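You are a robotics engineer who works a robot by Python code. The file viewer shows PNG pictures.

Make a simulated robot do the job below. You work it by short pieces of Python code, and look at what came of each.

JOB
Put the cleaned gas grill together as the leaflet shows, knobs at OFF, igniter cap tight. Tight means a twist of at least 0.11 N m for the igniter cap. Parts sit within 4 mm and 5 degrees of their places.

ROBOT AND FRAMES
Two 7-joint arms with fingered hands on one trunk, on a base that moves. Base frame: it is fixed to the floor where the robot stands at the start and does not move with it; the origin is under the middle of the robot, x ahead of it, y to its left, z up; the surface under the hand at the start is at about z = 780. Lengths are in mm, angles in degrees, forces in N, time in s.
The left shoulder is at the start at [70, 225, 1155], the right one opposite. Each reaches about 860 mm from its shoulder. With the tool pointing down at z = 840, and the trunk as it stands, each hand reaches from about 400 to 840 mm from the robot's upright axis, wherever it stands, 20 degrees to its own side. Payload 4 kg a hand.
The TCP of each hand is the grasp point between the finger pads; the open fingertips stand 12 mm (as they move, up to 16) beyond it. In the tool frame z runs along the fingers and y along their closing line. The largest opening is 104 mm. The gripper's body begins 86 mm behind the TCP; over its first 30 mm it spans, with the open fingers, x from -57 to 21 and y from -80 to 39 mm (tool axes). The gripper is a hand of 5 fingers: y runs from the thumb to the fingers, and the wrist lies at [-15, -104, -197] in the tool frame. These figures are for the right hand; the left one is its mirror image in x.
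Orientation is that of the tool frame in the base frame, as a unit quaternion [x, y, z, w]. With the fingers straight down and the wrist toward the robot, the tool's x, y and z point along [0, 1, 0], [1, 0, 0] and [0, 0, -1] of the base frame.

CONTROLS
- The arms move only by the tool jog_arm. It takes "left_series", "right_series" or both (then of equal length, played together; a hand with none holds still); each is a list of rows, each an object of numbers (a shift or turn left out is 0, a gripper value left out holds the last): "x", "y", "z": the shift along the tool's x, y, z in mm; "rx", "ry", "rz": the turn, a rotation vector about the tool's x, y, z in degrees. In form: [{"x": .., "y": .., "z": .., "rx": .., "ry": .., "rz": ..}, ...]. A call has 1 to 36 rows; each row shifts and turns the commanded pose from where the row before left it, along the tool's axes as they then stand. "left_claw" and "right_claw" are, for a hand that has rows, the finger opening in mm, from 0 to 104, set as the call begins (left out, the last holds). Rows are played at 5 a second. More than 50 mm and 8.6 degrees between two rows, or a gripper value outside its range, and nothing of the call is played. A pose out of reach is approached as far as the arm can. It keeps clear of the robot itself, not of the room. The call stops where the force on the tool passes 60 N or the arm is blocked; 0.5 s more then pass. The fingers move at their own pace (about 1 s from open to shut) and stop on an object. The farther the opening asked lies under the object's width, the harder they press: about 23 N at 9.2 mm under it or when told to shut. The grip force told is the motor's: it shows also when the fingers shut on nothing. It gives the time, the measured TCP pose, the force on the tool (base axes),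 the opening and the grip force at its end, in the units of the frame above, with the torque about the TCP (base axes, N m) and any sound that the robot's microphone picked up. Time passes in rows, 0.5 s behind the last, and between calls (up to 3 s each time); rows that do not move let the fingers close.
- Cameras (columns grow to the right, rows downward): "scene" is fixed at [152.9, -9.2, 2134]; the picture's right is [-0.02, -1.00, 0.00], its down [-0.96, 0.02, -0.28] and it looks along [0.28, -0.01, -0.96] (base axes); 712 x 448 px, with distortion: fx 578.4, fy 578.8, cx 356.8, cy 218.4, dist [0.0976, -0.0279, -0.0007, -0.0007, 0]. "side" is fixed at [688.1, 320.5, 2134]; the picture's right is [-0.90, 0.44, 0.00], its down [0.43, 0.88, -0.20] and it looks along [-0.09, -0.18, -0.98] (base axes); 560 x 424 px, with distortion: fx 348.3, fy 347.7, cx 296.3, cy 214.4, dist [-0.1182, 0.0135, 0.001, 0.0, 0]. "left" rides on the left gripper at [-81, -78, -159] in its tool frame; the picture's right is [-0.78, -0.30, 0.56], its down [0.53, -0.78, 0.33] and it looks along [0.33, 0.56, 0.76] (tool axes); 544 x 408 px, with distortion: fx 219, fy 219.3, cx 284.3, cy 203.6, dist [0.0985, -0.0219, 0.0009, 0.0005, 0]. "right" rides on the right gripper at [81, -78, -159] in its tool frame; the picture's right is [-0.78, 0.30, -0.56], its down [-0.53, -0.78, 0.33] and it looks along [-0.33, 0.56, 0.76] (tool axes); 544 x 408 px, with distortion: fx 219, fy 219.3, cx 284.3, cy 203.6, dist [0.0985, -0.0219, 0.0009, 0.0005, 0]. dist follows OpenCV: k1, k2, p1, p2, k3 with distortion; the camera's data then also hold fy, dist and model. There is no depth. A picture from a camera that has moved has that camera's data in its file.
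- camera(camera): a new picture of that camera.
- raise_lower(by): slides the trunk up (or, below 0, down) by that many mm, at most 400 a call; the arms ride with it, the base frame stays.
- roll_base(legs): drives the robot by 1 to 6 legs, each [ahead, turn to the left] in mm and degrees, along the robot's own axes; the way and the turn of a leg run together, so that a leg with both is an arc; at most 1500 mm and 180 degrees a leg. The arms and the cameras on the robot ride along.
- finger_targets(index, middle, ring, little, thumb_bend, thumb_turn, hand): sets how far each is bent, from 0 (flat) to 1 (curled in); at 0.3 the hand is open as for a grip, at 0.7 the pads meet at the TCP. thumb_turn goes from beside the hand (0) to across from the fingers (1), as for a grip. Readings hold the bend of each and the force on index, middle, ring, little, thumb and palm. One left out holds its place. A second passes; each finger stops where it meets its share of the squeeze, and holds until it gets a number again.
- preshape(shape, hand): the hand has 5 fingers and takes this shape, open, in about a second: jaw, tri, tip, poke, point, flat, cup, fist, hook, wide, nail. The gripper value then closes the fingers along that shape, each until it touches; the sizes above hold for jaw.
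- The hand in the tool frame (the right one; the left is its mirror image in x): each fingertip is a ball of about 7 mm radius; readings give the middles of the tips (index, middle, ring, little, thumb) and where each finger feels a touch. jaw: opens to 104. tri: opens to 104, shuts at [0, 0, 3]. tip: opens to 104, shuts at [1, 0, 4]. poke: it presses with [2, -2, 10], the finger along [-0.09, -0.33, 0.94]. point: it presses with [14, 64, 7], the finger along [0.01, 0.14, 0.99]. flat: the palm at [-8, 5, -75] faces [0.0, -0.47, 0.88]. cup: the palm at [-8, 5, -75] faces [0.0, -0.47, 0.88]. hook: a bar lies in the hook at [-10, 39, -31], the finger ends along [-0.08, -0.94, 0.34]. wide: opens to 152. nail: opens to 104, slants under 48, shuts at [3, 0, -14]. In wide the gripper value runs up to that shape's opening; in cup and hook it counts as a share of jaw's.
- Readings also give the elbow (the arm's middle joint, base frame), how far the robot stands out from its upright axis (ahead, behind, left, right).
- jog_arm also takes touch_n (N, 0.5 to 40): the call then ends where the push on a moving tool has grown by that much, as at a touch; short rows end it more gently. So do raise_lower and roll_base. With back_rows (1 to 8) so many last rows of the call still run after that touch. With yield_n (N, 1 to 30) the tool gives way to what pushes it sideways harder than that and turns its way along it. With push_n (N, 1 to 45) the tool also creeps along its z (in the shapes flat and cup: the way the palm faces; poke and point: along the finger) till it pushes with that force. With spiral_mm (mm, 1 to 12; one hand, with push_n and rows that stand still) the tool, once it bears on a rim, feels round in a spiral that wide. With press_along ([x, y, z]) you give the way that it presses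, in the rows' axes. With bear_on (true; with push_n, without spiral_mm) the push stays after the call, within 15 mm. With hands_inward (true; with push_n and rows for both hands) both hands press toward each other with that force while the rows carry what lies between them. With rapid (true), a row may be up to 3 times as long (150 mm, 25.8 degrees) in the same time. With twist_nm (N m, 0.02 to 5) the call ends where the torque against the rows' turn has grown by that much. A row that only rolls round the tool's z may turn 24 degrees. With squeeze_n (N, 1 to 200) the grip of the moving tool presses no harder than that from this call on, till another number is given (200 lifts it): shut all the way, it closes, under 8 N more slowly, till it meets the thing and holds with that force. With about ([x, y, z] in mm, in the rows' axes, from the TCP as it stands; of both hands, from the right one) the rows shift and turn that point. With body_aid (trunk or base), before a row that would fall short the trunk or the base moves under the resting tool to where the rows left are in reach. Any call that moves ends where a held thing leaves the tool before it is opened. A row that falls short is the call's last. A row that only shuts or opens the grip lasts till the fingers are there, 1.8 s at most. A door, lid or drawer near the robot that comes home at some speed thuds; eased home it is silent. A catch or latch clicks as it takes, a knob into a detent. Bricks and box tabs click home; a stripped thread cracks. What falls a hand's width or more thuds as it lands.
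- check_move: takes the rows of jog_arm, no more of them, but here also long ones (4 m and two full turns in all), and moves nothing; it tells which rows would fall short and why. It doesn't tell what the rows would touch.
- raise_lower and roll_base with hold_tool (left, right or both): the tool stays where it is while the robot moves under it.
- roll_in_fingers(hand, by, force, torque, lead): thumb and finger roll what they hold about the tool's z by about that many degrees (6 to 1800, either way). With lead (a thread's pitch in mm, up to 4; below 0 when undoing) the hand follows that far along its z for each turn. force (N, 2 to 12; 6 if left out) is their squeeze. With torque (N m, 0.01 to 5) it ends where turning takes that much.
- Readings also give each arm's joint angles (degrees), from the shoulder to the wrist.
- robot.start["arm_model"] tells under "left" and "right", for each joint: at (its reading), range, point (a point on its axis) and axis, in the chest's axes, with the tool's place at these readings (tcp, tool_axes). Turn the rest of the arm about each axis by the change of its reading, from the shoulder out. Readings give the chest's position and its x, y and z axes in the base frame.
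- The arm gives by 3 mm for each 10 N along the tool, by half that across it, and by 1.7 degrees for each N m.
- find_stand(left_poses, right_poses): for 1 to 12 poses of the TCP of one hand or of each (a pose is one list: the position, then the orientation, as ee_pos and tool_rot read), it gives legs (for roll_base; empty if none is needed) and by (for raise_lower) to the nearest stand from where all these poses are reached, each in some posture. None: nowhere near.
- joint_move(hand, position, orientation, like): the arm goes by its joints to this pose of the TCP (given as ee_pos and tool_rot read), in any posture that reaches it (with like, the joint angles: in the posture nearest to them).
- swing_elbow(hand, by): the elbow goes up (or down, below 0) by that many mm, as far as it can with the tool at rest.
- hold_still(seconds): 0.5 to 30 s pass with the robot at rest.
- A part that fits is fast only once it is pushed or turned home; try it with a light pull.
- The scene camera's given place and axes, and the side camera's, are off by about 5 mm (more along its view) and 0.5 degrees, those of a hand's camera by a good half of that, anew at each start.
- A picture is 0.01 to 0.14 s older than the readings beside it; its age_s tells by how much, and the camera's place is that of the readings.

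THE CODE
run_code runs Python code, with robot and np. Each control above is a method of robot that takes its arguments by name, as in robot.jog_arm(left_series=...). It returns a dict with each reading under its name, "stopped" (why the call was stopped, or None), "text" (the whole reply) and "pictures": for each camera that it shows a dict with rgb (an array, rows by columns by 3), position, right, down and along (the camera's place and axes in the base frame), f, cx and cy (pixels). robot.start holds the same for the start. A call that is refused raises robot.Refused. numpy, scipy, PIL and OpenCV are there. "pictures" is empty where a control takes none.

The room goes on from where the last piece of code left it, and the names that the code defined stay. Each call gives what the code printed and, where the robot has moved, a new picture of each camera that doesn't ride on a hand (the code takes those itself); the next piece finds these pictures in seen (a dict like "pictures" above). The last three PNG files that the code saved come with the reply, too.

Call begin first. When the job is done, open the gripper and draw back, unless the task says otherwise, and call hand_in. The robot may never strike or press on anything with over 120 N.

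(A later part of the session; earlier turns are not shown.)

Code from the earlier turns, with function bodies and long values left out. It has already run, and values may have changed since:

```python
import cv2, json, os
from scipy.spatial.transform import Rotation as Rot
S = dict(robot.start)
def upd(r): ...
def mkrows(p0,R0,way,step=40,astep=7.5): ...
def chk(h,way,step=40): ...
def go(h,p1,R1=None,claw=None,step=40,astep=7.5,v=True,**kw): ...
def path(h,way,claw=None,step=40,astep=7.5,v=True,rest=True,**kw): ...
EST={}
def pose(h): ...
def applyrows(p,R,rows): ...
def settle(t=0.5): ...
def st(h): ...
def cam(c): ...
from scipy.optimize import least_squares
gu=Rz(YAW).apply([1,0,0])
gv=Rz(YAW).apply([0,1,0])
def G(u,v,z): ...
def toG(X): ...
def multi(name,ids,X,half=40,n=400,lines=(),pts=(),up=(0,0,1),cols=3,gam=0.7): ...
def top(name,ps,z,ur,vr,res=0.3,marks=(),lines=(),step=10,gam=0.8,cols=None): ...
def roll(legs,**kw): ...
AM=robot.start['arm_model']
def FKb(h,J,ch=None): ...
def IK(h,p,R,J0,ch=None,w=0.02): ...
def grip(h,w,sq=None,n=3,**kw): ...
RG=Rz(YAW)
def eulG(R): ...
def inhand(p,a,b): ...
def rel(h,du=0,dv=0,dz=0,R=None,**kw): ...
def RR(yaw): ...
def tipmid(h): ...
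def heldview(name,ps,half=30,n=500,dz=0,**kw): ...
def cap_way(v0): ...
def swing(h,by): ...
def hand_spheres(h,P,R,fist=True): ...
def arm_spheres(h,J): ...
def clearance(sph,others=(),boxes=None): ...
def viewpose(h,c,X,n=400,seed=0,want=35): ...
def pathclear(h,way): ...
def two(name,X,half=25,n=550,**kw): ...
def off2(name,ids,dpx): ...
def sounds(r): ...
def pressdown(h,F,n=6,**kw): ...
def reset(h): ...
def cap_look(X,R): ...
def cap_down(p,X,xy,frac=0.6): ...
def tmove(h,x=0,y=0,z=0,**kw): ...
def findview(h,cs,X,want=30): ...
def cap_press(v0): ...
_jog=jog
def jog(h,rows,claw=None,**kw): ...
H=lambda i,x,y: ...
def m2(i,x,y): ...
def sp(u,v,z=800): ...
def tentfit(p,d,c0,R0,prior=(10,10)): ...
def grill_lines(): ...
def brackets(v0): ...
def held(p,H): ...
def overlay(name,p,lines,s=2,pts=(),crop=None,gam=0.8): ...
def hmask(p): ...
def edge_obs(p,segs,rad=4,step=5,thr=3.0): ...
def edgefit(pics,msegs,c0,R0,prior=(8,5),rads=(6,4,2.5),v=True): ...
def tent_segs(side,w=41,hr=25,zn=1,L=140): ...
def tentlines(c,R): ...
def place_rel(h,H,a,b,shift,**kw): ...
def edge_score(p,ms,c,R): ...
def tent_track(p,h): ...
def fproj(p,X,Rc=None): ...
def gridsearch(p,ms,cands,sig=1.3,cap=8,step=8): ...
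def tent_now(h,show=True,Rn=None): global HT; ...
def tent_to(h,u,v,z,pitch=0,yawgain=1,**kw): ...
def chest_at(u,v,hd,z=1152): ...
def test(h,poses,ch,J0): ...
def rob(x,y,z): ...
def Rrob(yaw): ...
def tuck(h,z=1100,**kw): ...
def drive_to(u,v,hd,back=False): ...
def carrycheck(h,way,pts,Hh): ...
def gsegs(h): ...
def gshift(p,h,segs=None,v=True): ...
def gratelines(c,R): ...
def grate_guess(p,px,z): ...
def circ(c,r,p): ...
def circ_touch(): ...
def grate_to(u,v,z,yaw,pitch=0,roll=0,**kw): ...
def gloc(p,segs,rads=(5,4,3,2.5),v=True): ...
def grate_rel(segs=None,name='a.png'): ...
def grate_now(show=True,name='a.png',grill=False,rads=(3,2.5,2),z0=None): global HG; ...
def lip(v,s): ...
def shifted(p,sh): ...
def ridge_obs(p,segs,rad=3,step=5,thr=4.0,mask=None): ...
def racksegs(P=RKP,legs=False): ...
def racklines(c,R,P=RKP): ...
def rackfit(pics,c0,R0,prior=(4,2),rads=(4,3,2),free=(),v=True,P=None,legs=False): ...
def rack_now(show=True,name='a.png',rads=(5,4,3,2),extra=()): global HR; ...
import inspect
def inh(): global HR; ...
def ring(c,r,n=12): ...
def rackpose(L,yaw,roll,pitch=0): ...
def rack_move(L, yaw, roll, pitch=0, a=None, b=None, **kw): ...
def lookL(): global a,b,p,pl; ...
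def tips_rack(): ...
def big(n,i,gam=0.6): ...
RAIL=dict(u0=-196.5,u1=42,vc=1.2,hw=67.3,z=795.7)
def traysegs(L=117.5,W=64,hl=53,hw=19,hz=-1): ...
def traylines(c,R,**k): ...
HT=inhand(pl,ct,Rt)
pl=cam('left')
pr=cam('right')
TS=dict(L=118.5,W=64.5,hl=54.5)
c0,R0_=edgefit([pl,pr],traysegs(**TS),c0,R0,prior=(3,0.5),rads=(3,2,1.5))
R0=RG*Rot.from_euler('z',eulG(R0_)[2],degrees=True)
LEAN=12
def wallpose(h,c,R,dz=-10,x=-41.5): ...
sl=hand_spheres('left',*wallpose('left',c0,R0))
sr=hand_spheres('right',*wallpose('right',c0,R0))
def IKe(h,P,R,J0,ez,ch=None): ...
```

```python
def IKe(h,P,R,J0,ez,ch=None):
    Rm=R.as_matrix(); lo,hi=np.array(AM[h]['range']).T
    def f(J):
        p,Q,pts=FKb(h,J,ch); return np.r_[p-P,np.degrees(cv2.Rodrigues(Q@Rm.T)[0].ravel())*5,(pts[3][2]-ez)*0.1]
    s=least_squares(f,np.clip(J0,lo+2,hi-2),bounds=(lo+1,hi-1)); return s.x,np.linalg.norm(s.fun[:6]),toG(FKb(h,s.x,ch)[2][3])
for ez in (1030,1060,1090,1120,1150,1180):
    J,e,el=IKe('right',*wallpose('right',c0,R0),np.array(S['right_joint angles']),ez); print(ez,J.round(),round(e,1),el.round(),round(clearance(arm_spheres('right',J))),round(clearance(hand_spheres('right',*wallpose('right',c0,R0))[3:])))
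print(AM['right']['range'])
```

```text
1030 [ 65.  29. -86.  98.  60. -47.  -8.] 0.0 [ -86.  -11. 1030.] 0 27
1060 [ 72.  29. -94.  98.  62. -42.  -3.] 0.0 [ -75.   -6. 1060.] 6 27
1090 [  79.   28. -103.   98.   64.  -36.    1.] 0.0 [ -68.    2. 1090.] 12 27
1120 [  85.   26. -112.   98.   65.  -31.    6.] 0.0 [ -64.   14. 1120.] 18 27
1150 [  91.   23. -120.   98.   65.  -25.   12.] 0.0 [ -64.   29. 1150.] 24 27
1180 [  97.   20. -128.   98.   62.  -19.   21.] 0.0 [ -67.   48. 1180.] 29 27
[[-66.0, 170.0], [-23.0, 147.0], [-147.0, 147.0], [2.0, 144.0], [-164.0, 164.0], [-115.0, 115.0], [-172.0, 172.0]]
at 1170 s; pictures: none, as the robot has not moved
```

```python
def armcl(h): c=clearance(arm_spheres(h,np.array(S[h+'_joint angles']))); print(h,'arm clearance',round(c),'elbow',toG(np.array(S[h+'_elbow'])).round()); return c
go('left',*wallpose('left',c0,R0,25),step=15,astep=4,claw=30)
go('right',*wallpose('right',c0,R0,200),step=25,astep=6,claw=30); armcl('right')
if S['right_elbow'][2]<1170: swing('right',1185-S['right_elbow'][2])
go('right',*wallpose('right',c0,R0,110),step=20); armcl('right')
if S['right_elbow'][2]<1150: swing('right',1170-S['right_elbow'][2])
go('right',*wallpose('right',c0,R0,25),step=15); armcl('right')
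pl=cam('left'); pr=cam('right'); overlay('a.png',pl,traylines(c0,R0,**TS)); overlay('b.png',pr,traylines(c0,R0,**TS))
```

```text
left t=1172.4 est=[392.94 543.06 836.62] d=[-0.34 -2.36 -0.72] q=[0.994, 0.035, 0.103, -0.005] F=[-0.4, -0.9, 0.7] T=[0.02, -0.02, 0.0] gap=29.3 gf=0.0 ff=[0.0, 0.0, 0.1, 0.0, 0.1, 0.1] elb=[63.7, 744.4, 1023.9] J=[58.5, 40.7, -63.8, 87.2, 96.5, -68.0, -72.6]
right t=1174.8 est=[ 403.67  416.34 1011.95] d=[ 1.23 -0.94 -0.05] q=[-0.039, 0.994, 0.006, 0.105] F=[0.5, 0.1, -0.4] T=[0.0, 0.02, -0.01] gap=30.7 gf=0.0 ff=[0.1, 0.0, 0.0, 0.1, 0.0, 0.0] elb=[373.9, 17.3, 1104.7] J=[79.1, 27.7, -66.7, 104.2, 76.5, -71.9, -6.9]
right arm clearance 74 elbow [ -66.    5. 1105.]
right t=1176.5 est=[ 403.62  415.75 1012.29] d=[-0.12 -1.25  0.71] q=[-0.039, 0.994, 0.005, 0.104] F=[0.5, 0.2, 0.7] T=[0.03, -0.01, 0.03] gap=30.7 gf=0.0 ff=[0.0, 0.0, 0.0, 0.1, 0.0, 0.0] elb=[374.9, 1.0, 1179.7] J=[95.8, 30.9, -86.6, 104.0, 87.2, -57.3, -4.6]
   elbow G [ -63.14  -10.61 1179.7 ] out [600.0, 270.0, 506.0, 440.0]
right t=1178.4 est=[401.22 416.77 921.92] d=[-2.32 -0.77 -0.12] q=[-0.038, 0.994, 0.005, 0.104] F=[0.4, 1.0, -0.2] T=[-0.02, 0.0, 0.02] gap=30.7 gf=0.1 ff=[0.1, 0.0, 0.0, 0.0, 0.0, 0.0] elb=[375.5, 3.5, 1133.0] J=[86.0, 30.8, -91.8, 105.2, 74.7, -49.8, -1.6]
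right arm clearance 88 elbow [ -63.   -8. 1133.]
right t=1179.9 est=[401.22 416.77 921.92] d=[-2.12 -0.27 -0.02] q=[-0.038, 0.994, 0.004, 0.104] F=[0.3, -0.1, 0.4] T=[-0.01, -0.03, -0.01] gap=30.7 gf=0.1 ff=[0.0, 0.0, 0.1, 0.0, 0.1, 0.0] elb=[373.1, 3.4, 1175.0] J=[94.3, 29.7, -102.2, 105.1, 78.2, -42.1, 1.0]
   elbow G [ -65.25   -8.48 1175.  ] out [600.0, 270.0, 505.0, 439.0]
right t=1182.0 est=[401.82 417.77 836.77] d=[-1.22  0.93 -0.37] q=[-0.038, 0.994, 0.005, 0.104] F=[-0.2, 0.4, 0.2] T=[0.0, 0.02, 0.0] gap=30.7 gf=0.0 ff=[0.0, 0.1, 0.0, 0.0, 0.0, 0.0] elb=[375.2, 13.4, 1129.3] J=[86.3, 27.7, -107.0, 100.9, 68.3, -35.4, 3.5]
right arm clearance 47 elbow [ -65.    2. 1129.]
at 1182 s; pictures: scene, side, a.png, b.png
```

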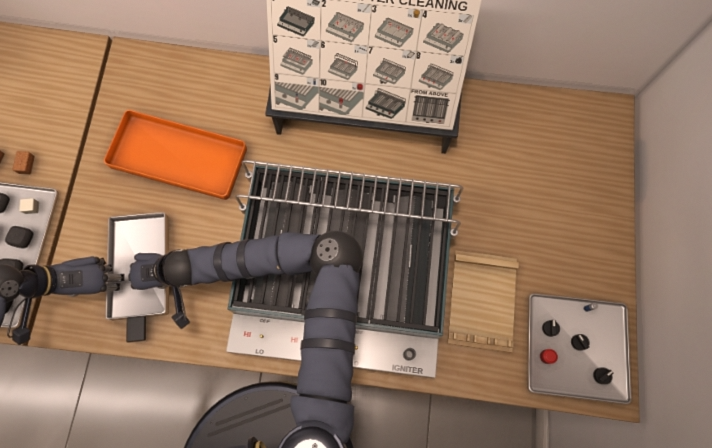

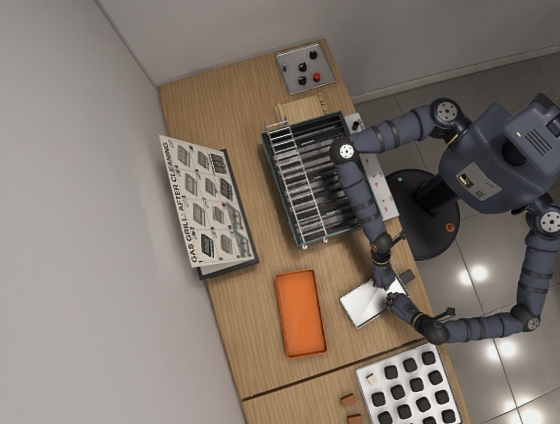

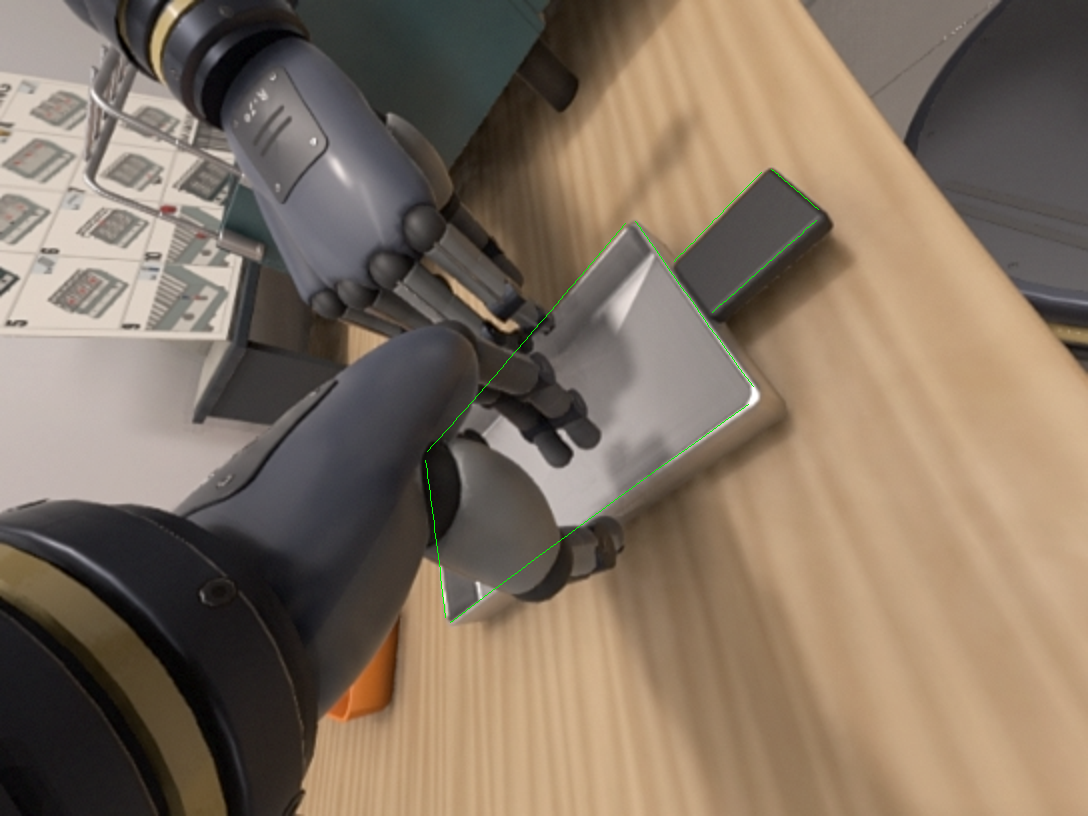

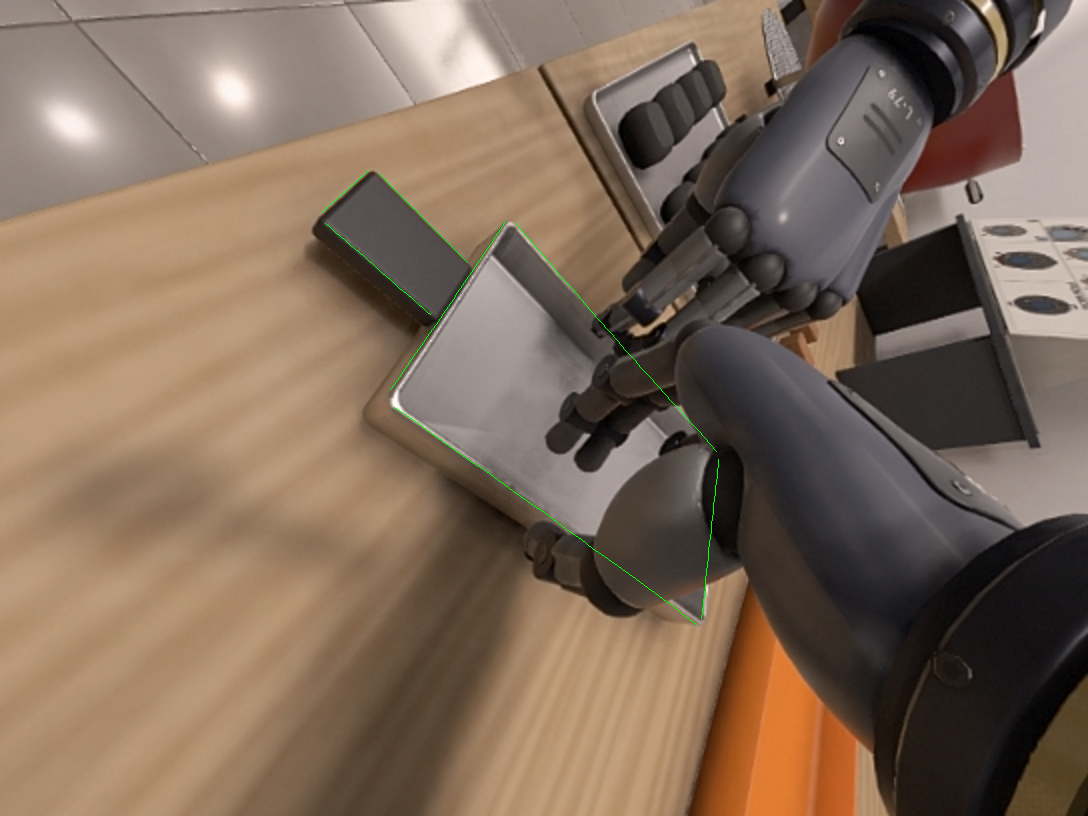

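```python
def both(du=0,dv=0,dz=0,rot=(0,0,0),about=None,step=10,astep=2,claw=None,v=True,n=None,**kw):
    d=gu*du+gv*dv+np.array([0,0,dz]); rv=RG.apply(np.radians(rot))
    P={h:pose(h) for h in ('left','right')}; c=np.mean([P[h][0] for h in P],0) if about is None else about
    n=n or max(1,int(np.ceil(max(np.linalg.norm(d)/step,np.degrees(np.linalg.norm(rv))/astep))))
    for i0 in range(0,n,36):
        a={}; rows={}
        for h in P:
            way=[]
            for k in range(i0+1,min(n,i0+36)+1):
                Q=Rot.from_rotvec(rv*k/n); way.append((c+d*k/n+Q.apply(P[h][0]-c),Q*P[h][1]))
            rows[h]=mkrows(*pose(h),way,45,8); a[h+'_series']=rows[h]
            if claw is not None: a[h+'_claw']=float(claw)
        r=upd(robot.jog_arm(**a,**kw))
        for h in P:
            if r['stopped']: reset(h)
            else:
                EST[h]['p'],EST[h]['R']=applyrows(EST[h]['p'],EST[h]['R'],rows[h]); EST[h]['P']=EST[h]['P']+np.eye(3)*min(2,0.006*np.linalg.norm(d)+0.02)
        if r['stopped']: print('STOPPED',r['stopped']); break
    settle()
    if v: st('left'); st('right')
    if sounds(r): print(sounds(r))
    return r
swing('right',35)
rel('left',0,1,0,step=2)
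both(dz=-35,step=4,touch_n=5); armcl('right')
both(n=6,claw=0,squeeze_n=200); print(S['left_touch'],S['right_touch'])
both(dz=12,step=3,v=False); r=upd(robot.hold_still(seconds=2)); st('left'); st('right'); print(S['left_mean force'],S['right_mean force'])
def tray_now(c,R,rads=(4,3,2),prior=(3,2)):
    global HT,pl,pr
    pl=cam('left'); pr=cam('right'); a,b=edgefit([pl,pr],traysegs(**TS),c,R,prior=prior,rads=rads); HT=inhand(pl,a,b); return a,b
ct,Rt=tray_now(c0+[0,0,11],R0); overlay('a.png',pl,traylines(ct,Rt,**TS)); overlay('b.png',pr,traylines(ct,Rt,**TS))
```

```text
right t=1183.5 est=[401.57 417.97 836.45] d=[-0.67  0.53 -0.85] q=[-0.038, 0.994, 0.005, 0.104] F=[0.0, -0.4, -0.2] T=[-0.01, 0.01, -0.01] gap=30.7 gf=0.0 ff=[0.0, 0.0, 0.0, 0.1, 0.0, 0.1] elb=[378.2, 30.8, 1166.1] J=[93.3, 25.0, -116.6, 100.7, 69.3, -28.2, 8.7]
   elbow G [ -63.98   19.36 1166.1 ] out [599.0, 270.0, 505.0, 421.0]
left t=1184.4 est=[393.31 543.2  836.37] d=[ 0.29 -0.3  -0.37] q=[0.994, 0.036, 0.104, -0.004] F=[0.0, 1.0, -0.7] T=[0.01, -0.04, 0.01] gap=29.3 gf=0.0 ff=[0.0, 0.0, 0.1, 0.0, 0.0, 0.1] elb=[65.1, 745.8, 1028.9] J=[58.4, 40.8, -64.1, 86.8, 96.7, -67.5, -73.3]
left t=1187.2 est=[393.44 543.51 801.35] d=[ 0.46  1.09 -0.05] q=[0.994, 0.036, 0.104, -0.004] F=[1.1, 0.3, 0.0] T=[0.0, 0.0, 0.0] gap=29.3 gf=0.1 ff=[0.1, 0.0, 0.0, 0.0, 0.1, 0.1] elb=[62.2, 738.4, 1013.4] J=[55.3, 39.6, -64.5, 83.8, 95.6, -65.2, -76.8]
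right t=1187.2 est=[401.57 418.44 801.38] d=[0.13 1.66 0.02] q=[-0.038, 0.994, 0.005, 0.104] F=[-0.1, 0.8, -0.7] T=[0.02, 0.02, 0.0] gap=30.7 gf=0.1 ff=[0.1, 0.0, 0.0, 0.0, 0.1, 0.0] elb=[378.6, 36.8, 1140.6] J=[88.7, 24.0, -116.9, 97.6, 65.0, -26.5, 9.5]
right arm clearance 22 elbow [ -64.   25. 1141.]
left t=1190.1 est=[393.44 543.51 801.35] d=[ 0.56  0.99 -0.15] q=[0.994, 0.036, 0.105, -0.004] F=[0.0, -0.9, -0.4] T=[-0.07, 0.0, -0.06] gap=0.0 gf=22.4 ff=[10.2, 13.2, 0.1, 0.0, 22.7, 0.0] elb=[62.2, 738.4, 1013.4] J=[55.2, 39.6, -64.5, 83.8, 95.7, -65.2, -76.9]
right t=1190.1 est=[401.57 418.44 801.38] d=[ 0.33  1.96 -0.08] q=[-0.037, 0.994, 0.005, 0.103] F=[0.3, 1.4, 0.4] T=[0.03, 0.04, -0.06] gap=0.0 gf=23.2 ff=[14.8, 9.8, 0.0, 0.1, 23.1, 0.0] elb=[378.6, 36.8, 1140.6] J=[88.7, 24.0, -116.9, 97.6, 64.9, -26.5, 9.6]
[[-9.5, 2.7, 2.9], [9.5, 2.0, 5.6], None, None, [-0.1, -0.4, 3.7]] [[9.1, -1.0, 4.2], [-8.5, -0.2, 4.1], None, None, [0.4, -4.3, 2.5]]
left t=1193.9 est=[393.48 543.83 812.95] d=[ 0.22  1.27 -1.55] q=[0.994, 0.036, 0.104, -0.004] F=[-0.8, -0.3, -1.7] T=[0.01, 0.03, -0.02] gap=0.0 gf=22.9 ff=[10.4, 13.1, 0.0, 0.0, 22.6, 0.0] elb=[62.5, 740.0, 1015.7] J=[56.2, 39.9, -64.1, 84.8, 95.8, -66.2, -75.6]
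right t=1193.9 est=[401.4  418.87 813.34] d=[-0.9   1.33 -0.34] q=[-0.038, 0.994, 0.005, 0.103] F=[0.6, 0.9, -1.6] T=[0.03, 0.07, 0.04] gap=0.0 gf=22.3 ff=[12.8, 10.6, 0.1, 0.1, 22.7, 0.1] elb=[378.9, 37.4, 1148.5] J=[90.0, 24.5, -116.6, 98.7, 66.6, -27.2, 8.9]
[-0.61, -1.04, -1.9] [0.42, 1.14, -1.72]
fit [-65.91 476.73 821.71] [ 0.47  1.95 12.66] n 174 med 0.22 sd [0.08 0.22 0.3  0.15 0.13 0.09] {0: (39, -0.4), 1: (37, 0.1), 2: (4, 0.2), 3: (46, -0.1), 4: (18, 0.1), 5: (18, -0.0), 6: (12, 0.4)}
at 1194 s; pictures: scene, side, a.png, b.png
```

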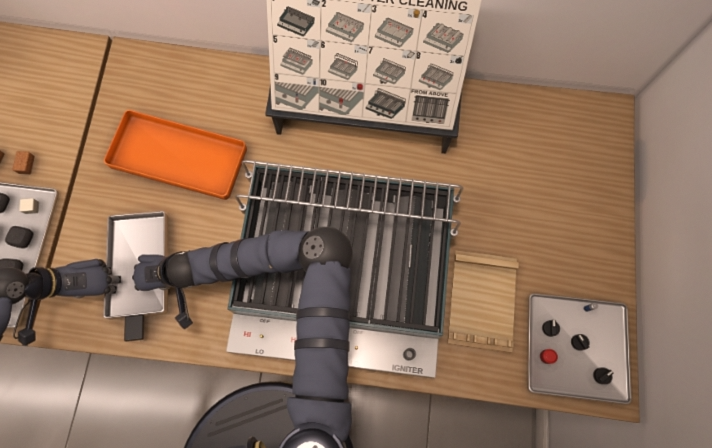

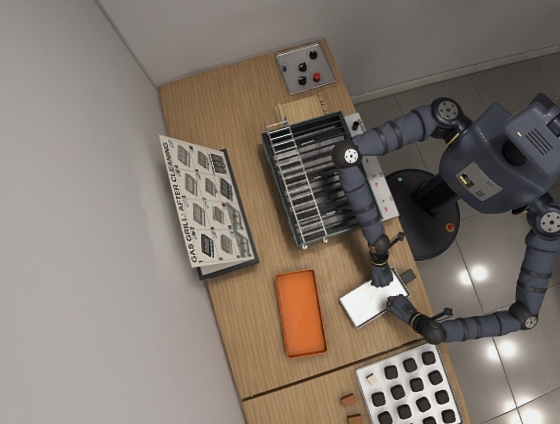

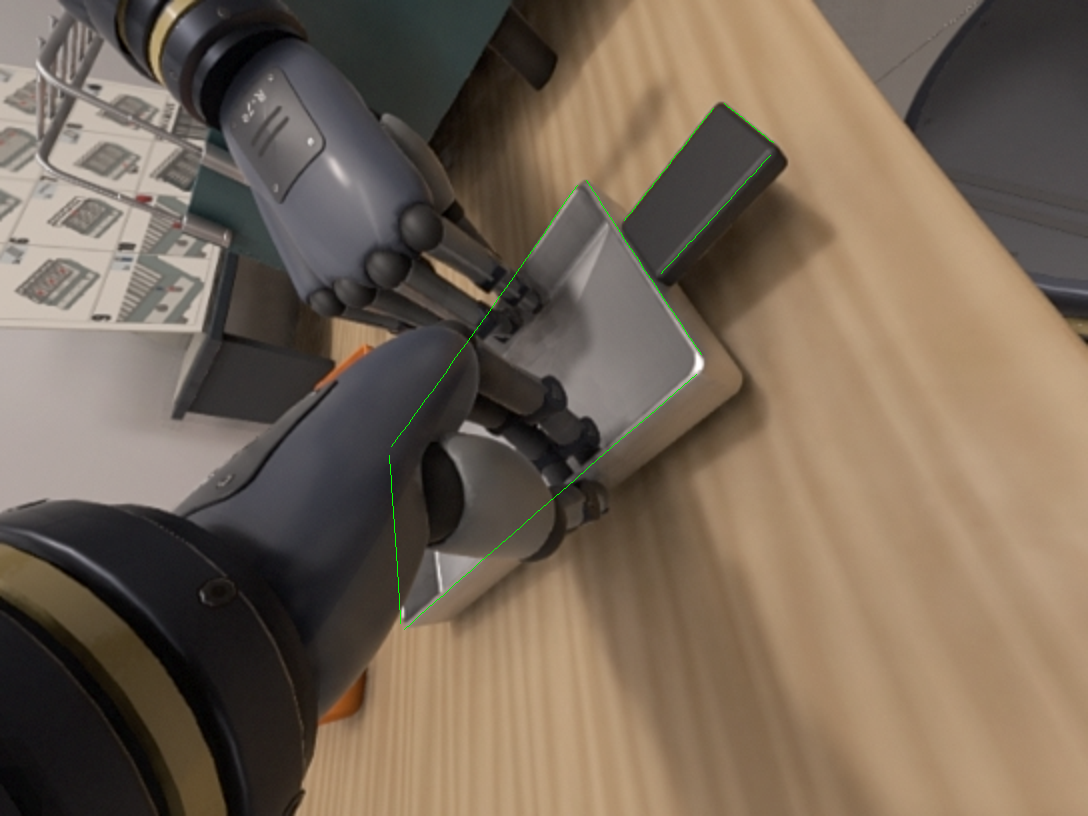

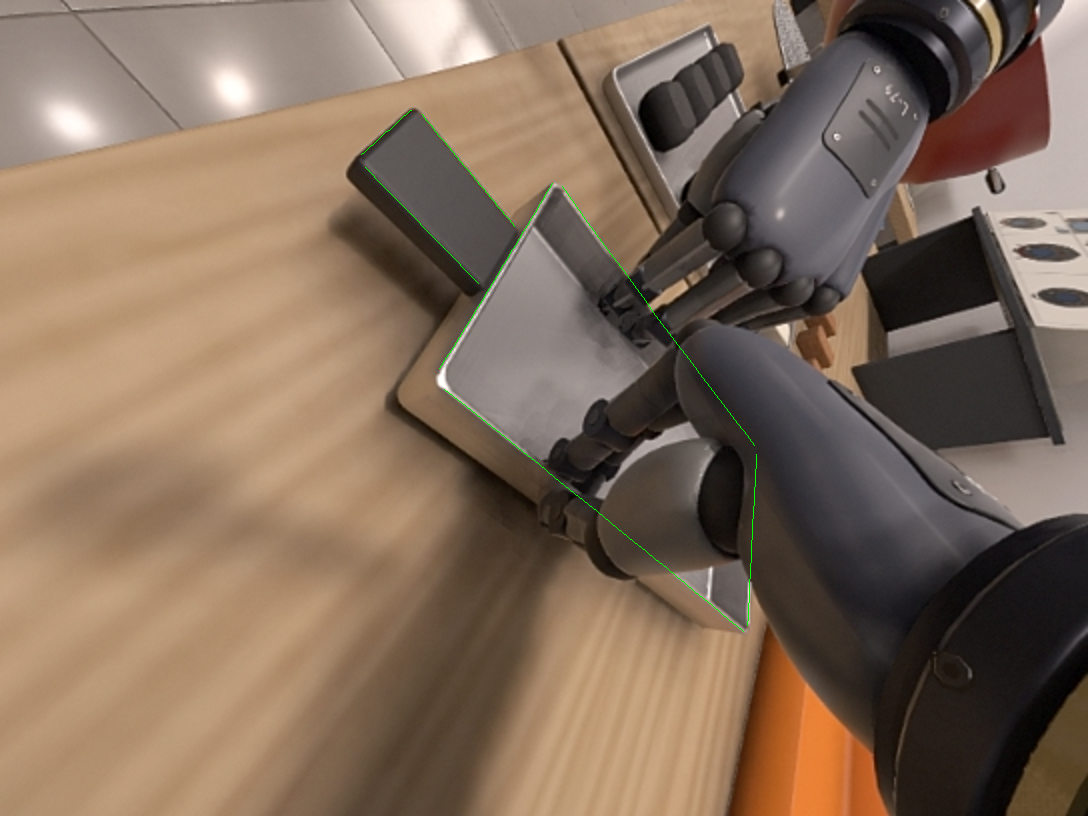

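```python
upd(robot.hold_still(seconds=4)); ct,Rt=tray_now(ct,Rt,rads=(3,2))
both(dz=35,step=5); ct,Rt=tray_now(*held(cam('left'),HT),rads=(3,2)); armcl('right')
r=roll([[-345,0]]); st('left'); st('right'); ct,Rt=tray_now(*held(cam('left'),HT),rads=(3,2)); armcl('right')
```

```text
fit [-66.63 476.33 820.57] [ 0.4   3.42 11.96] n 170 med 0.29 sd [0.08 0.26 0.3  0.17 0.13 0.1 ] {0: (36, -1.1), 1: (36, 0.2), 2: (4, 0.4), 3: (46, -0.2), 4: (18, 0.3), 5: (18, 0.0), 6: (12, 0.3)}
left t=1200.3 est=[392.66 544.12 847.89] d=[-2.56  0.88 -0.19] q=[0.994, 0.035, 0.104, -0.003] F=[0.0, -2.3, -1.8] T=[-0.05, 0.04, -0.02] gap=0.0 gf=22.8 ff=[11.1, 13.8, 0.1, 0.1, 22.2, 0.0] elb=[64.8, 746.9, 1030.1] J=[58.4, 41.0, -62.8, 87.5, 96.6, -68.7, -72.6]
right t=1200.3 est=[401.72 419.05 848.4 ] d=[0.98 0.55 0.2 ] q=[-0.037, 0.994, 0.005, 0.104] F=[1.2, 2.4, -1.8] T=[0.09, 0.06, -0.05] gap=0.0 gf=22.6 ff=[14.4, 11.7, 0.1, 0.1, 23.5, 0.0] elb=[375.5, 30.9, 1172.7] J=[94.3, 25.2, -116.2, 100.8, 71.4, -28.5, 7.4]
fit [-66.78 477.13 854.38] [-1.29  4.53 11.75] n 145 med 0.78 sd [0.16 0.23 0.23 0.2  0.1  0.09] {0: (27, 0.1), 1: (32, -0.2), 2: (7, -0.4), 3: (43, -0.7), 4: (15, 1.5), 5: (9, -0.2), 6: (12, 0.8)}
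right arm clearance 63 elbow [ -67.   19. 1173.]
base G [-867.67   16.45] heading G 25.73 out [599.0, 270.0, 507.0, 422.0] chest [-419.9, 140.0, 1159.3]
left t=1203.7 est=[ 58.1 436.3 847.1] d=[0. 0. 0.] q=[0.994, 0.037, 0.105, -0.005] F=[0.3, -0.8, -2.3] T=[-0.02, 0.07, 0.01] gap=0.0 gf=23.7 ff=[10.6, 13.6, 0.0, 0.1, 22.8, 0.0] elb=[-269.1, 641.9, 1030.9] J=[58.3, 41.0, -62.8, 87.4, 96.4, -68.7, -72.6]
right t=1203.7 est=[ 69.55 311.47 847.84] d=[-0.05  0.23 -0.54] q=[-0.038, 0.994, 0.005, 0.103] F=[-0.7, 1.5, -1.9] T=[0.04, 0.02, 0.01] gap=0.0 gf=23.1 ff=[11.7, 12.4, 0.0, 0.0, 22.6, 0.0] elb=[43.9, -77.5, 1176.8] J=[94.2, 25.2, -116.3, 100.8, 71.4, -28.5, 7.3]
fit [-382.52  325.13  854.02] [-0.94  4.99 12.65] n 131 med 0.42 sd [0.15 0.18 0.22 0.19 0.13 0.1 ] {0: (32, -0.2), 1: (32, 0.1), 2: (4, 0.4), 3: (32, -0.0), 4: (10, 1.2), 5: (9, -0.1), 6: (12, 0.3)}
right arm clearance 153 elbow [-380. -134. 1177.]
at 1204 s; pictures: scene, side
```

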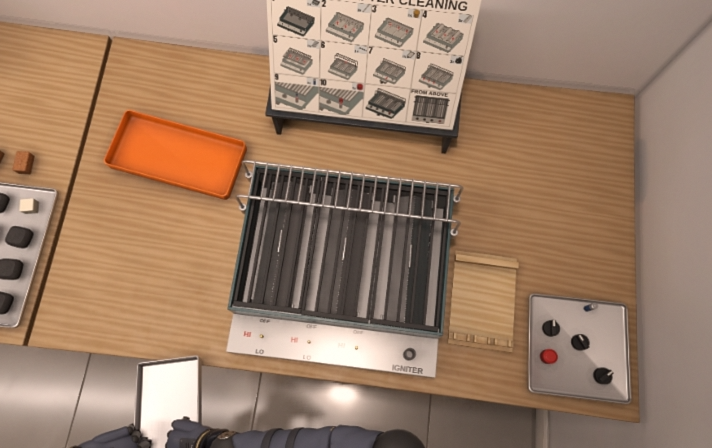

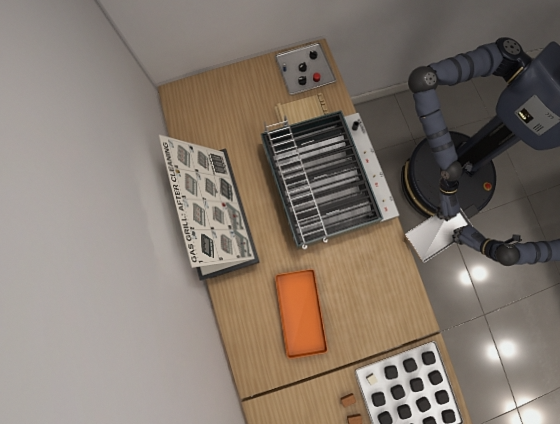

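```python
def tray_fit(v=True):
    global HT,pl,pr,ct,Rt
    pl=cam('left'); pr=cam('right'); c,R=held(pl,HT); mid=(pose('left')[0]+pose('right')[0])/2+[0,0,-3.5]; best=None
    for dp in (-1,0.5,2,3.5,5):
        Q=Rot.from_rotvec(R.apply([0,np.radians(dp),0])); a,b=edgefit([pl,pr],traysegs(**TS),mid+Q.apply(c-mid),Q*R,prior=(2,1),rads=(3,2),v=False)
        sc=sum(len(edge_obs(p_,[(a+b.apply(s[0]),a+b.apply(s[1])) for s in traysegs(**TS)],1.0)) for p_ in (pl,pr))
        if best is None or sc>best[0]: best=(sc,a,b)
    ct,Rt=edgefit([pl,pr],traysegs(**TS),best[1],best[2],prior=(2,1),rads=(2,1.5),v=v); HT=inhand(pl,ct,Rt)
    print('   back bottom',toG(ct+Rt.apply([118.5,0,-29])).round(1),'handle end',toG(ct+Rt.apply([-173,0,-6])).round(1))
def tray_to(u,v,z,pitch=0,yaw=0,**kw):
    "u,v,z: middle of the pan's back bottom edge"
    B=ct+Rt.apply([118.5,0,-29]); Rn=RG*Rot.from_euler('xyz',[eulG(Rt)[0]*0,pitch,yaw],degrees=True); d=RG.inv().apply(G(u,v,z)-B)
    return both(*d,rot=np.degrees(RG.inv().apply((Rn*Rt.inv()).as_rotvec())),about=B,**kw)
tray_fit()
mid=(pose('left')[0]+pose('right')[0])/2; d=RG.inv().apply(rob(420,-10,848)-mid); print(d)
both(*d,rot=(0,0,13.3),step=18,astep=2.5,v=False)
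roll([[0,-25.7]]); tray_fit(); armcl('right'); st('left'); st('right')
overlay('a.png',pl,traylines(ct,Rt,**TS)); overlay('b.png',pr,traylines(ct,Rt,**TS))
```

```text
fit [-381.47  325.28  852.04] [ 0.07  6.48 13.34] n 154 med 0.23 sd [0.1  0.19 0.18 0.15 0.08 0.07] {0: (32, -0.2), 1: (33, 0.0), 2: (8, 0.5), 3: (37, -0.1), 4: (18, 0.2), 5: (18, 0.2), 6: (8, 1.4)}
   back bottom [-270.1  351.7  809.9] handle end [-549.4  285.5  865.6]
[ -62.29 -126.01    0.53]
base G [-869.34   18.34] heading G -0.370000000000001 out [467.0, 270.0, 511.0, 518.0] chest [-420.8, 139.4, 1165.9]
fit [-406.17    2.93  853.  ] [0.32 6.57 0.82] n 164 med 0.18 sd [0.08 0.16 0.19 0.16 0.08 0.06] {0: (35, 0.0), 1: (32, -0.0), 2: (7, -1.3), 3: (42, -0.1), 4: (18, -0.0), 5: (18, -0.0), 6: (12, 0.3)}
   back bottom [-291.8    4.7  810.6] handle end [-578.7    0.5  866.8]
right arm clearance 190 elbow [-553. -425. 1190.]
left t=1209.0 est=[  4.1 130.2 848.8] d=[0. 0. 0.] q=[0.992, -0.074, 0.104, 0.009] F=[-0.4, -1.7, -1.6] T=[0.02, 0.01, -0.06] gap=0.0 gf=22.5 ff=[8.4, 14.8, 0.0, 0.1, 22.2, 0.0] elb=[-92.4, 534.8, 1010.4] J=[50.8, 43.3, -67.9, 119.9, 67.1, -59.2, -26.1]
right t=1209.0 est=[-13.7   5.8 847.4] d=[0. 0. 0.] q=[0.073, 0.992, -0.006, 0.103] F=[0.0, 1.0, -1.5] T=[0.04, 0.03, 0.04] gap=0.0 gf=22.6 ff=[11.6, 12.7, 0.0, 0.0, 23.0, 0.0] elb=[-167.3, -341.9, 1190.3] J=[98.9, 43.7, -125.0, 120.9, 75.4, -23.4, -12.5]
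at 1209 s; pictures: scene, side, a.png, b.png
```

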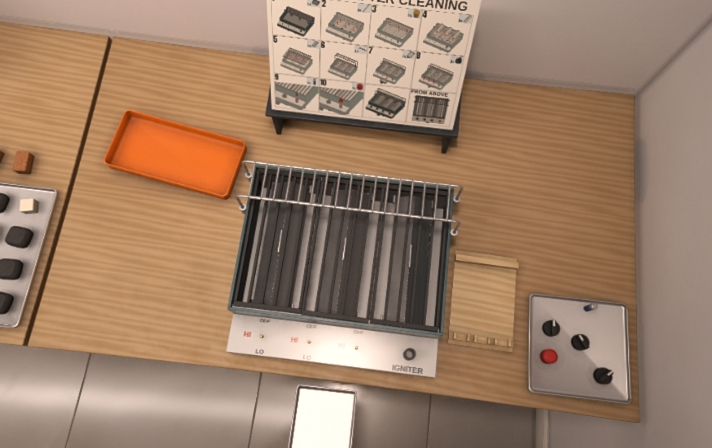

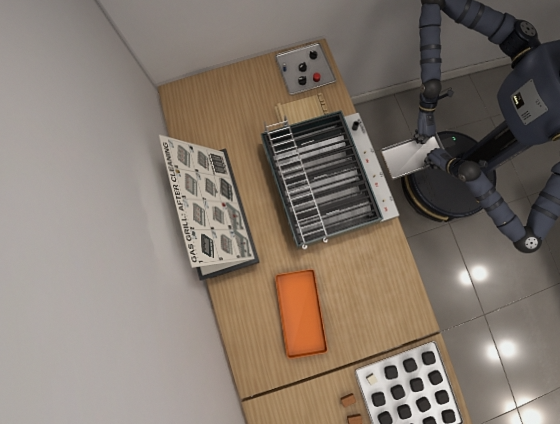

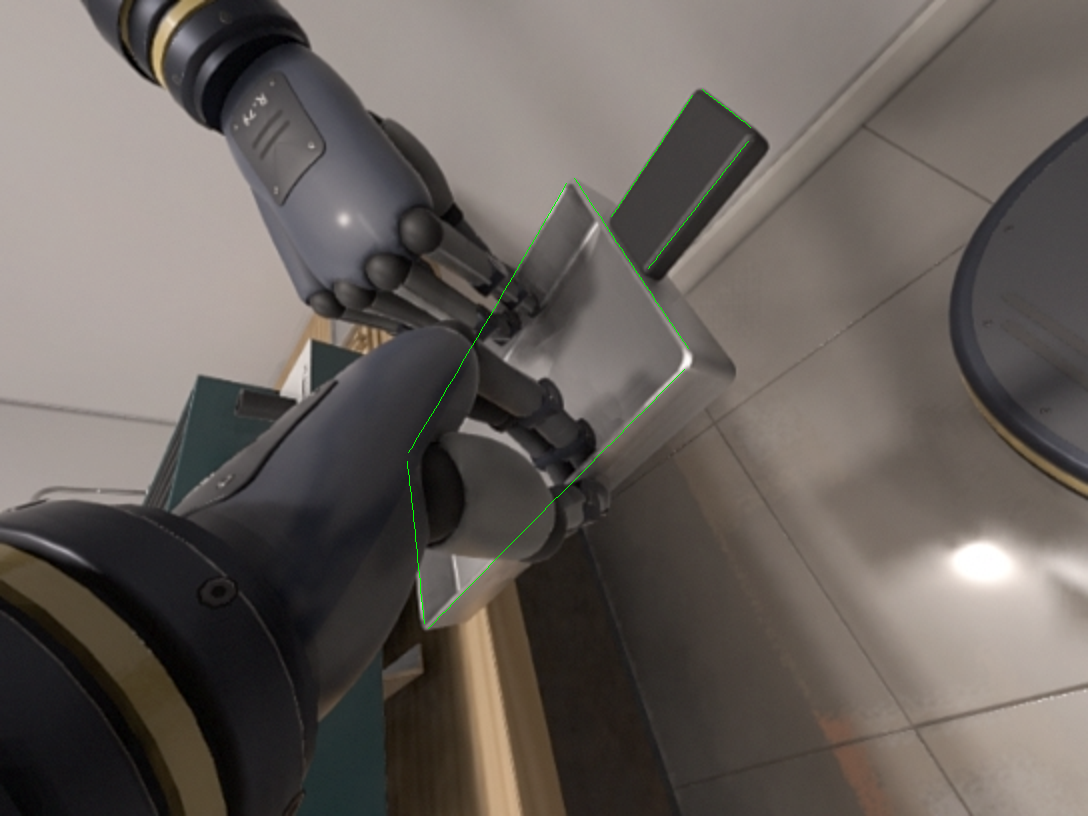

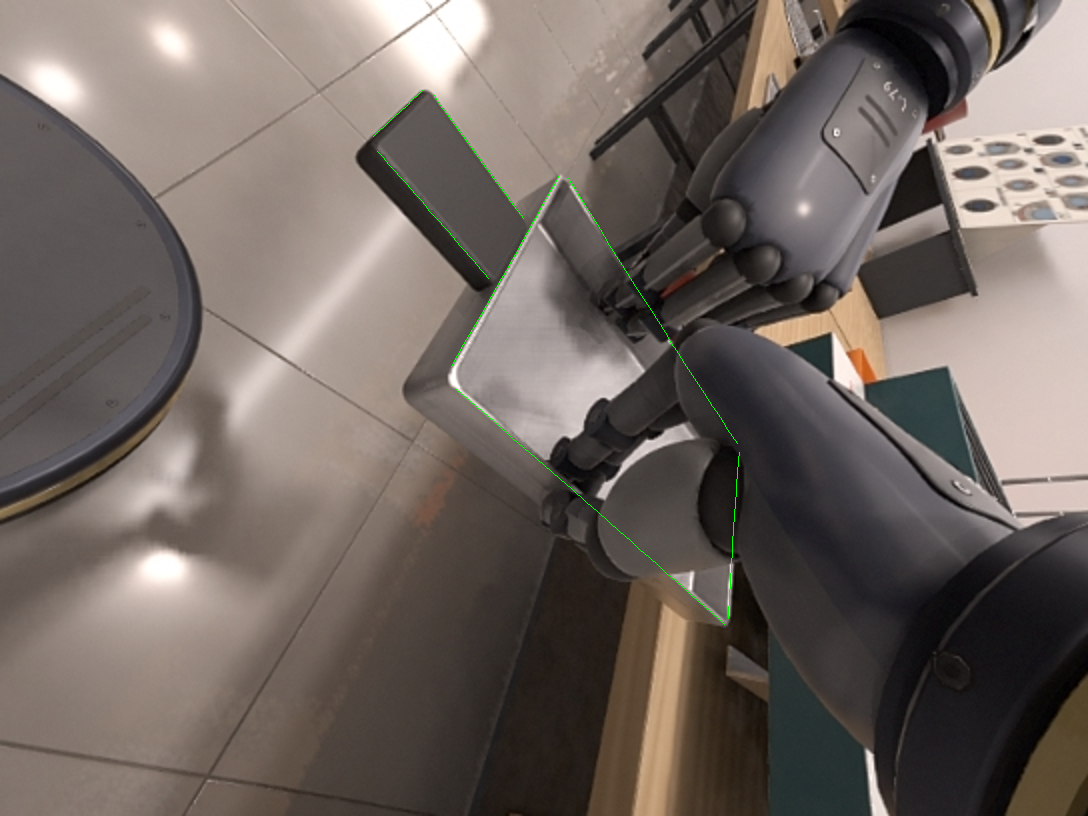

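```python
tray_to(-270,1.2,803,pitch=0,step=10,astep=1.5,v=False); tray_fit()
tray_to(-212,1.2,802,pitch=0,step=5,astep=1,touch_n=5); tray_fit()
def raillines(r=RAIL):
    L=[]
    for s in (1,-1):
        v0=r['vc']+s*r['hw']; L+=[[G(r['u0'],v0,836),G(r['u0'],v0,r['z']),G(r['u0'],v0-s*17,r['z']),G(r['u0']+80,v0-s*17,r['z'])],[G(r['u0'],v0+s*3.3,836),G(r['u0'],v0+s*3.3,r['z']-3.2),G(r['u0']+80,v0+s*3.3,r['z']-3.2)]]
    return L
def boxl(c,R): return [[c+R.apply(q) for q in ((60,s*64.5,-29),(118.5,s*64.5,-29),(118.5,s*64.5,0),(60,s*64.5,0))] for s in (1,-1)]
multi('a.png',[pl['id']],G(-205,65,805),45,n=700,lines=raillines()+boxl(ct,Rt),gam=0.5); multi('b.png',[pr['id']],G(-205,-65,805),45,n=700,lines=raillines()+boxl(ct,Rt),gam=0.5)
```

```text
Traceback (most recent call last):
  File "code249", line 1, in <module>
    tray_to(-270,1.2,803,pitch=0,step=10,astep=1.5,v=False); tray_fit()
    ~~~~~~~^^^^^^^^^^^^^^^^^^^^^^^^^^^^^^^^^^^^^^^^^^^^^^^^
TypeError: tray_to() got multiple values for argument 'v'
at 1209 s; pictures: none, as the robot has not moved
```

```python
def tray_to(U,V,Z,pitch=0,yaw=0,**kw):
    B=ct+Rt.apply([118.5,0,-29]); Rn=RG*Rot.from_euler('xyz',[0,pitch,yaw],degrees=True); d=RG.inv().apply(G(U,V,Z)-B)
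    return both(*d,rot=np.degrees(RG.inv().apply((Rn*Rt.inv()).as_rotvec())),about=B,**kw)
tray_to(-270,1.2,803,pitch=0,step=10,astep=1.2,v=False); tray_fit()
tray_to(-212,1.2,802,pitch=0,step=5,astep=1,touch_n=5); tray_fit()
def raillines(r=RAIL):
    L=[]
    for s in (1,-1):
        v0=r['vc']+s*r['hw']; L+=[[G(r['u0'],v0,836),G(r['u0'],v0,r['z']),G(r['u0'],v0-s*17,r['z']),G(r['u0']+80,v0-s*17,r['z'])],[G(r['u0'],v0+s*3.3,836),G(r['u0'],v0+s*3.3,r['z']-3.2),G(r['u0']+80,v0+s*3.3,r['z']-3.2)]]
    return L
def boxl(c,R): return [[c+R.apply(q) for q in ((60,s*64.5,-29),(118.5,s*64.5,-29),(118.5,s*64.5,0),(60,s*64.5,0))] for s in (1,-1)]
multi('a.png',[pl['id']],G(-205,65,805),45,n=700,lines=raillines()+boxl(ct,Rt),gam=0.5); multi('b.png',[pr['id']],G(-205,-65,805),45,n=700,lines=raillines()+boxl(ct,Rt),gam=0.5)
```

```text
fit [-389.03    1.    832.91] [-0.38 -0.08 -0.35] n 164 med 0.2 sd [0.1  0.16 0.17 0.13 0.07 0.07] {0: (35, 0.1), 1: (32, -0.2), 2: (9, -0.5), 3: (40, 0.0), 4: (18, 0.0), 5: (18, -0.0), 6: (12, 0.4)}
   back bottom [-270.5    0.1  804.1] handle end [-562.     2.   826.7]
left t=1214.6 est=[ 79.9  117.86 821.36] d=[-0.5  -0.46 -0.16] q=[0.984, -0.078, 0.16, 0.012] F=[0.3, 2.4, -1.5] T=[0.01, 0.03, 0.0] gap=0.0 gf=23.1 ff=[8.6, 13.7, 0.0, 0.0, 23.7, 0.0] elb=[-74.8, 510.5, 998.5] J=[52.6, 38.8, -68.0, 107.0, 67.3, -54.5, -37.3]
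right t=1214.6 est=[ 62.1   -5.4  819.98] d=[ 1.1   0.   -0.28] q=[0.077, 0.984, -0.008, 0.161] F=[-0.9, -2.1, -1.9] T=[0.04, 0.0, 0.02] gap=0.0 gf=23.0 ff=[8.8, 12.5, 0.1, 0.0, 22.9, 0.0] elb=[-149.5, -326.2, 1170.4] J=[96.2, 39.3, -124.8, 108.3, 79.7, -18.0, -22.3]
fit [-330.66    1.58  830.95] [1.16 0.46 0.26] n 159 med 0.21 sd [0.09 0.19 0.18 0.13 0.08 0.08] {0: (34, -0.2), 1: (30, 0.3), 2: (7, 0.2), 3: (40, 0.0), 4: (18, 0.0), 5: (18, 0.0), 6: (12, 0.2)}
   back bottom [-212.4    2.7  801. ] handle end [-503.7    0.9  826.3]
at 1215 s; pictures: scene, side, a.png, b.png
```

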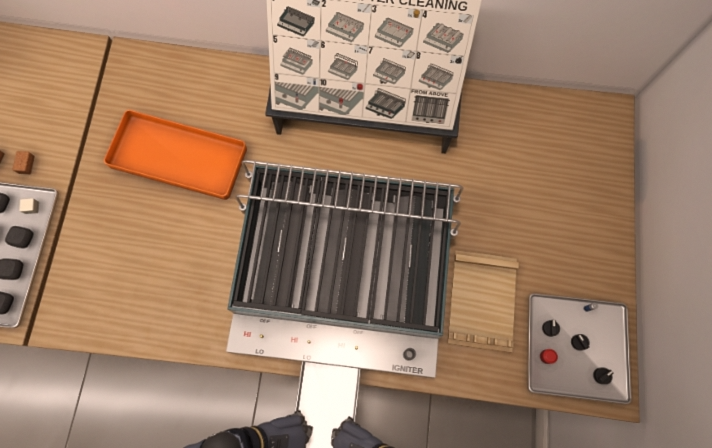

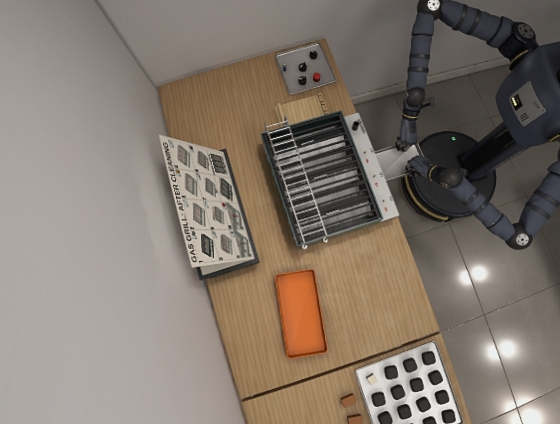

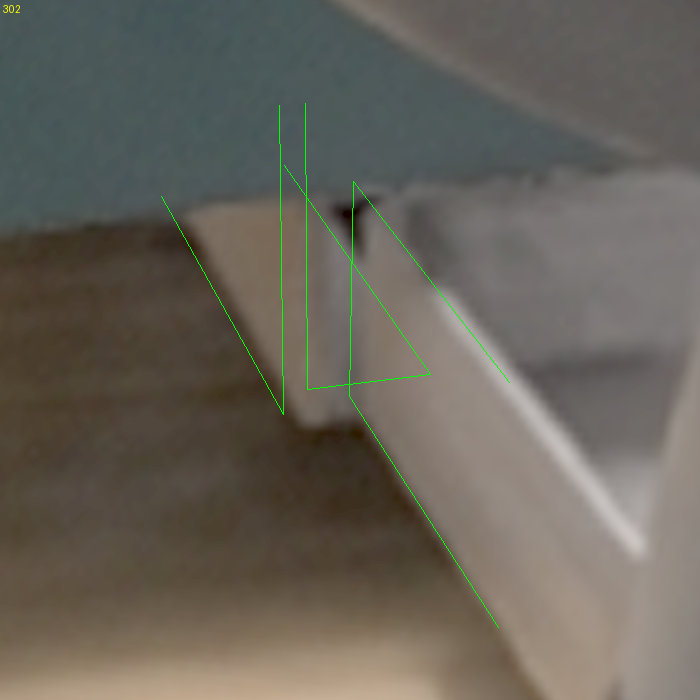

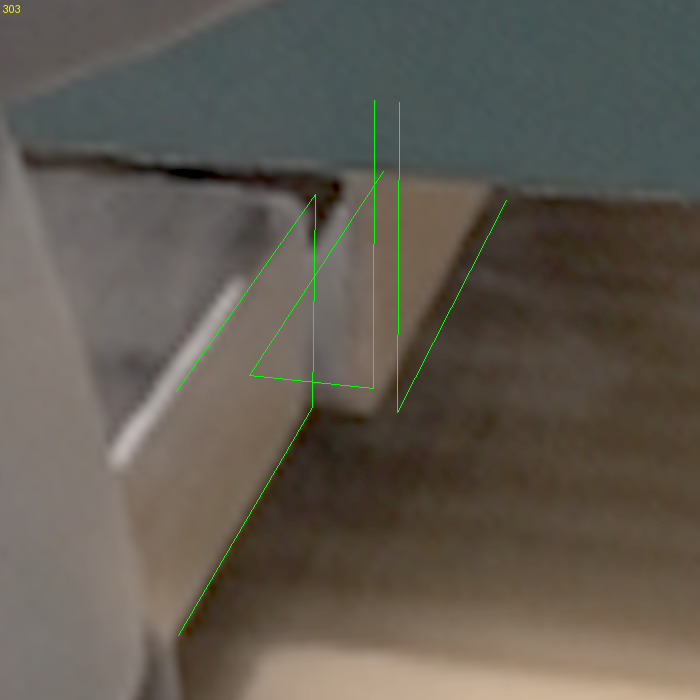

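```python
r=both(du=30,dv=-0.3,dz=1.5,rot=(-0.5,0,0),step=3,touch_n=4); tray_fit()
if not r['stopped']:
    r=both(du=46,dz=-1,step=4,touch_n=4); tray_fit()
print(toG(pose('left')[0]),toG(pose('right')[0]))
overlay('a.png',pl,traylines(ct,Rt,**TS)); overlay('b.png',pr,traylines(ct,Rt,**TS))
```

```text
left t=1217.8 est=[109.58 112.99 822.24] d=[ 0.02 -0.89 -0.14] q=[0.984, -0.078, 0.159, 0.017] F=[0.2, -0.4, -2.4] T=[0.02, 0.03, -0.02] gap=0.0 gf=23.4 ff=[9.1, 14.1, 0.0, 0.0, 23.2, 0.0] elb=[-68.8, 499.3, 997.9] J=[54.2, 36.4, -67.2, 100.3, 71.4, -54.3, -42.7]
right t=1217.8 est=[ 91.78  -9.96 822.31] d=[ 0.02 -0.24  0.59] q=[0.077, 0.984, -0.011, 0.159] F=[0.0, -0.9, -1.7] T=[0.02, 0.0, 0.05] gap=0.0 gf=22.5 ff=[9.6, 12.7, 0.0, 0.1, 22.1, 0.0] elb=[-142.1, -318.8, 1167.2] J=[95.1, 37.7, -122.1, 101.9, 93.5, -20.0, -36.3]
fit [-300.48    0.85  832.45] [-0.03  0.78  0.28] n 143 med 0.18 sd [0.09 0.24 0.31 0.14 0.13 0.1 ] {0: (30, -0.2), 1: (23, 0.2), 3: (42, -0.0), 4: (18, -0.0), 5: (18, 0.0), 6: (12, 0.1)}
   back bottom [-182.4    1.4  801.8] handle end [-473.5    0.   828.8]
left t=1221.2 est=[155.45 106.56 821.04] d=[ 0.65 -0.16 -0.44] q=[0.984, -0.078, 0.159, 0.017] F=[-2.7, 0.2, -2.0] T=[-0.02, 0.04, -0.08] gap=0.0 gf=22.6 ff=[8.6, 15.0, 0.0, 0.0, 23.2, 0.0] elb=[-50.8, 472.3, 1004.6] J=[57.2, 32.0, -66.9, 88.9, 77.0, -54.4, -50.9]
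right t=1221.2 est=[137.26 -16.75 821.5 ] d=[-0.16 -0.95  0.4 ] q=[0.077, 0.984, -0.011, 0.161] F=[1.9, 1.7, -0.3] T=[0.02, 0.0, 0.05] gap=0.0 gf=23.3 ff=[13.0, 11.5, 0.1, 0.1, 22.7, 0.0] elb=[-130.4, -305.4, 1147.5] J=[90.3, 35.0, -115.7, 90.8, 106.6, -25.0, -52.4]
fit [-254.62    1.61  829.42] [0.35 1.7  0.14] n 133 med 0.3 sd [0.14 0.4  0.43 0.15 0.18 0.17] {0: (20, -0.3), 1: (22, -0.0), 3: (44, -0.3), 4: (17, 0.0), 5: (18, 0.0), 6: (12, 0.4)}
   back bottom [-137.     2.1  796.9] handle end [-427.7    1.2  828.6]
[-295.06   63.67  821.04] [-296.05  -60.98  821.5 ]
at 1221 s; pictures: scene, side, a.png, b.png
```

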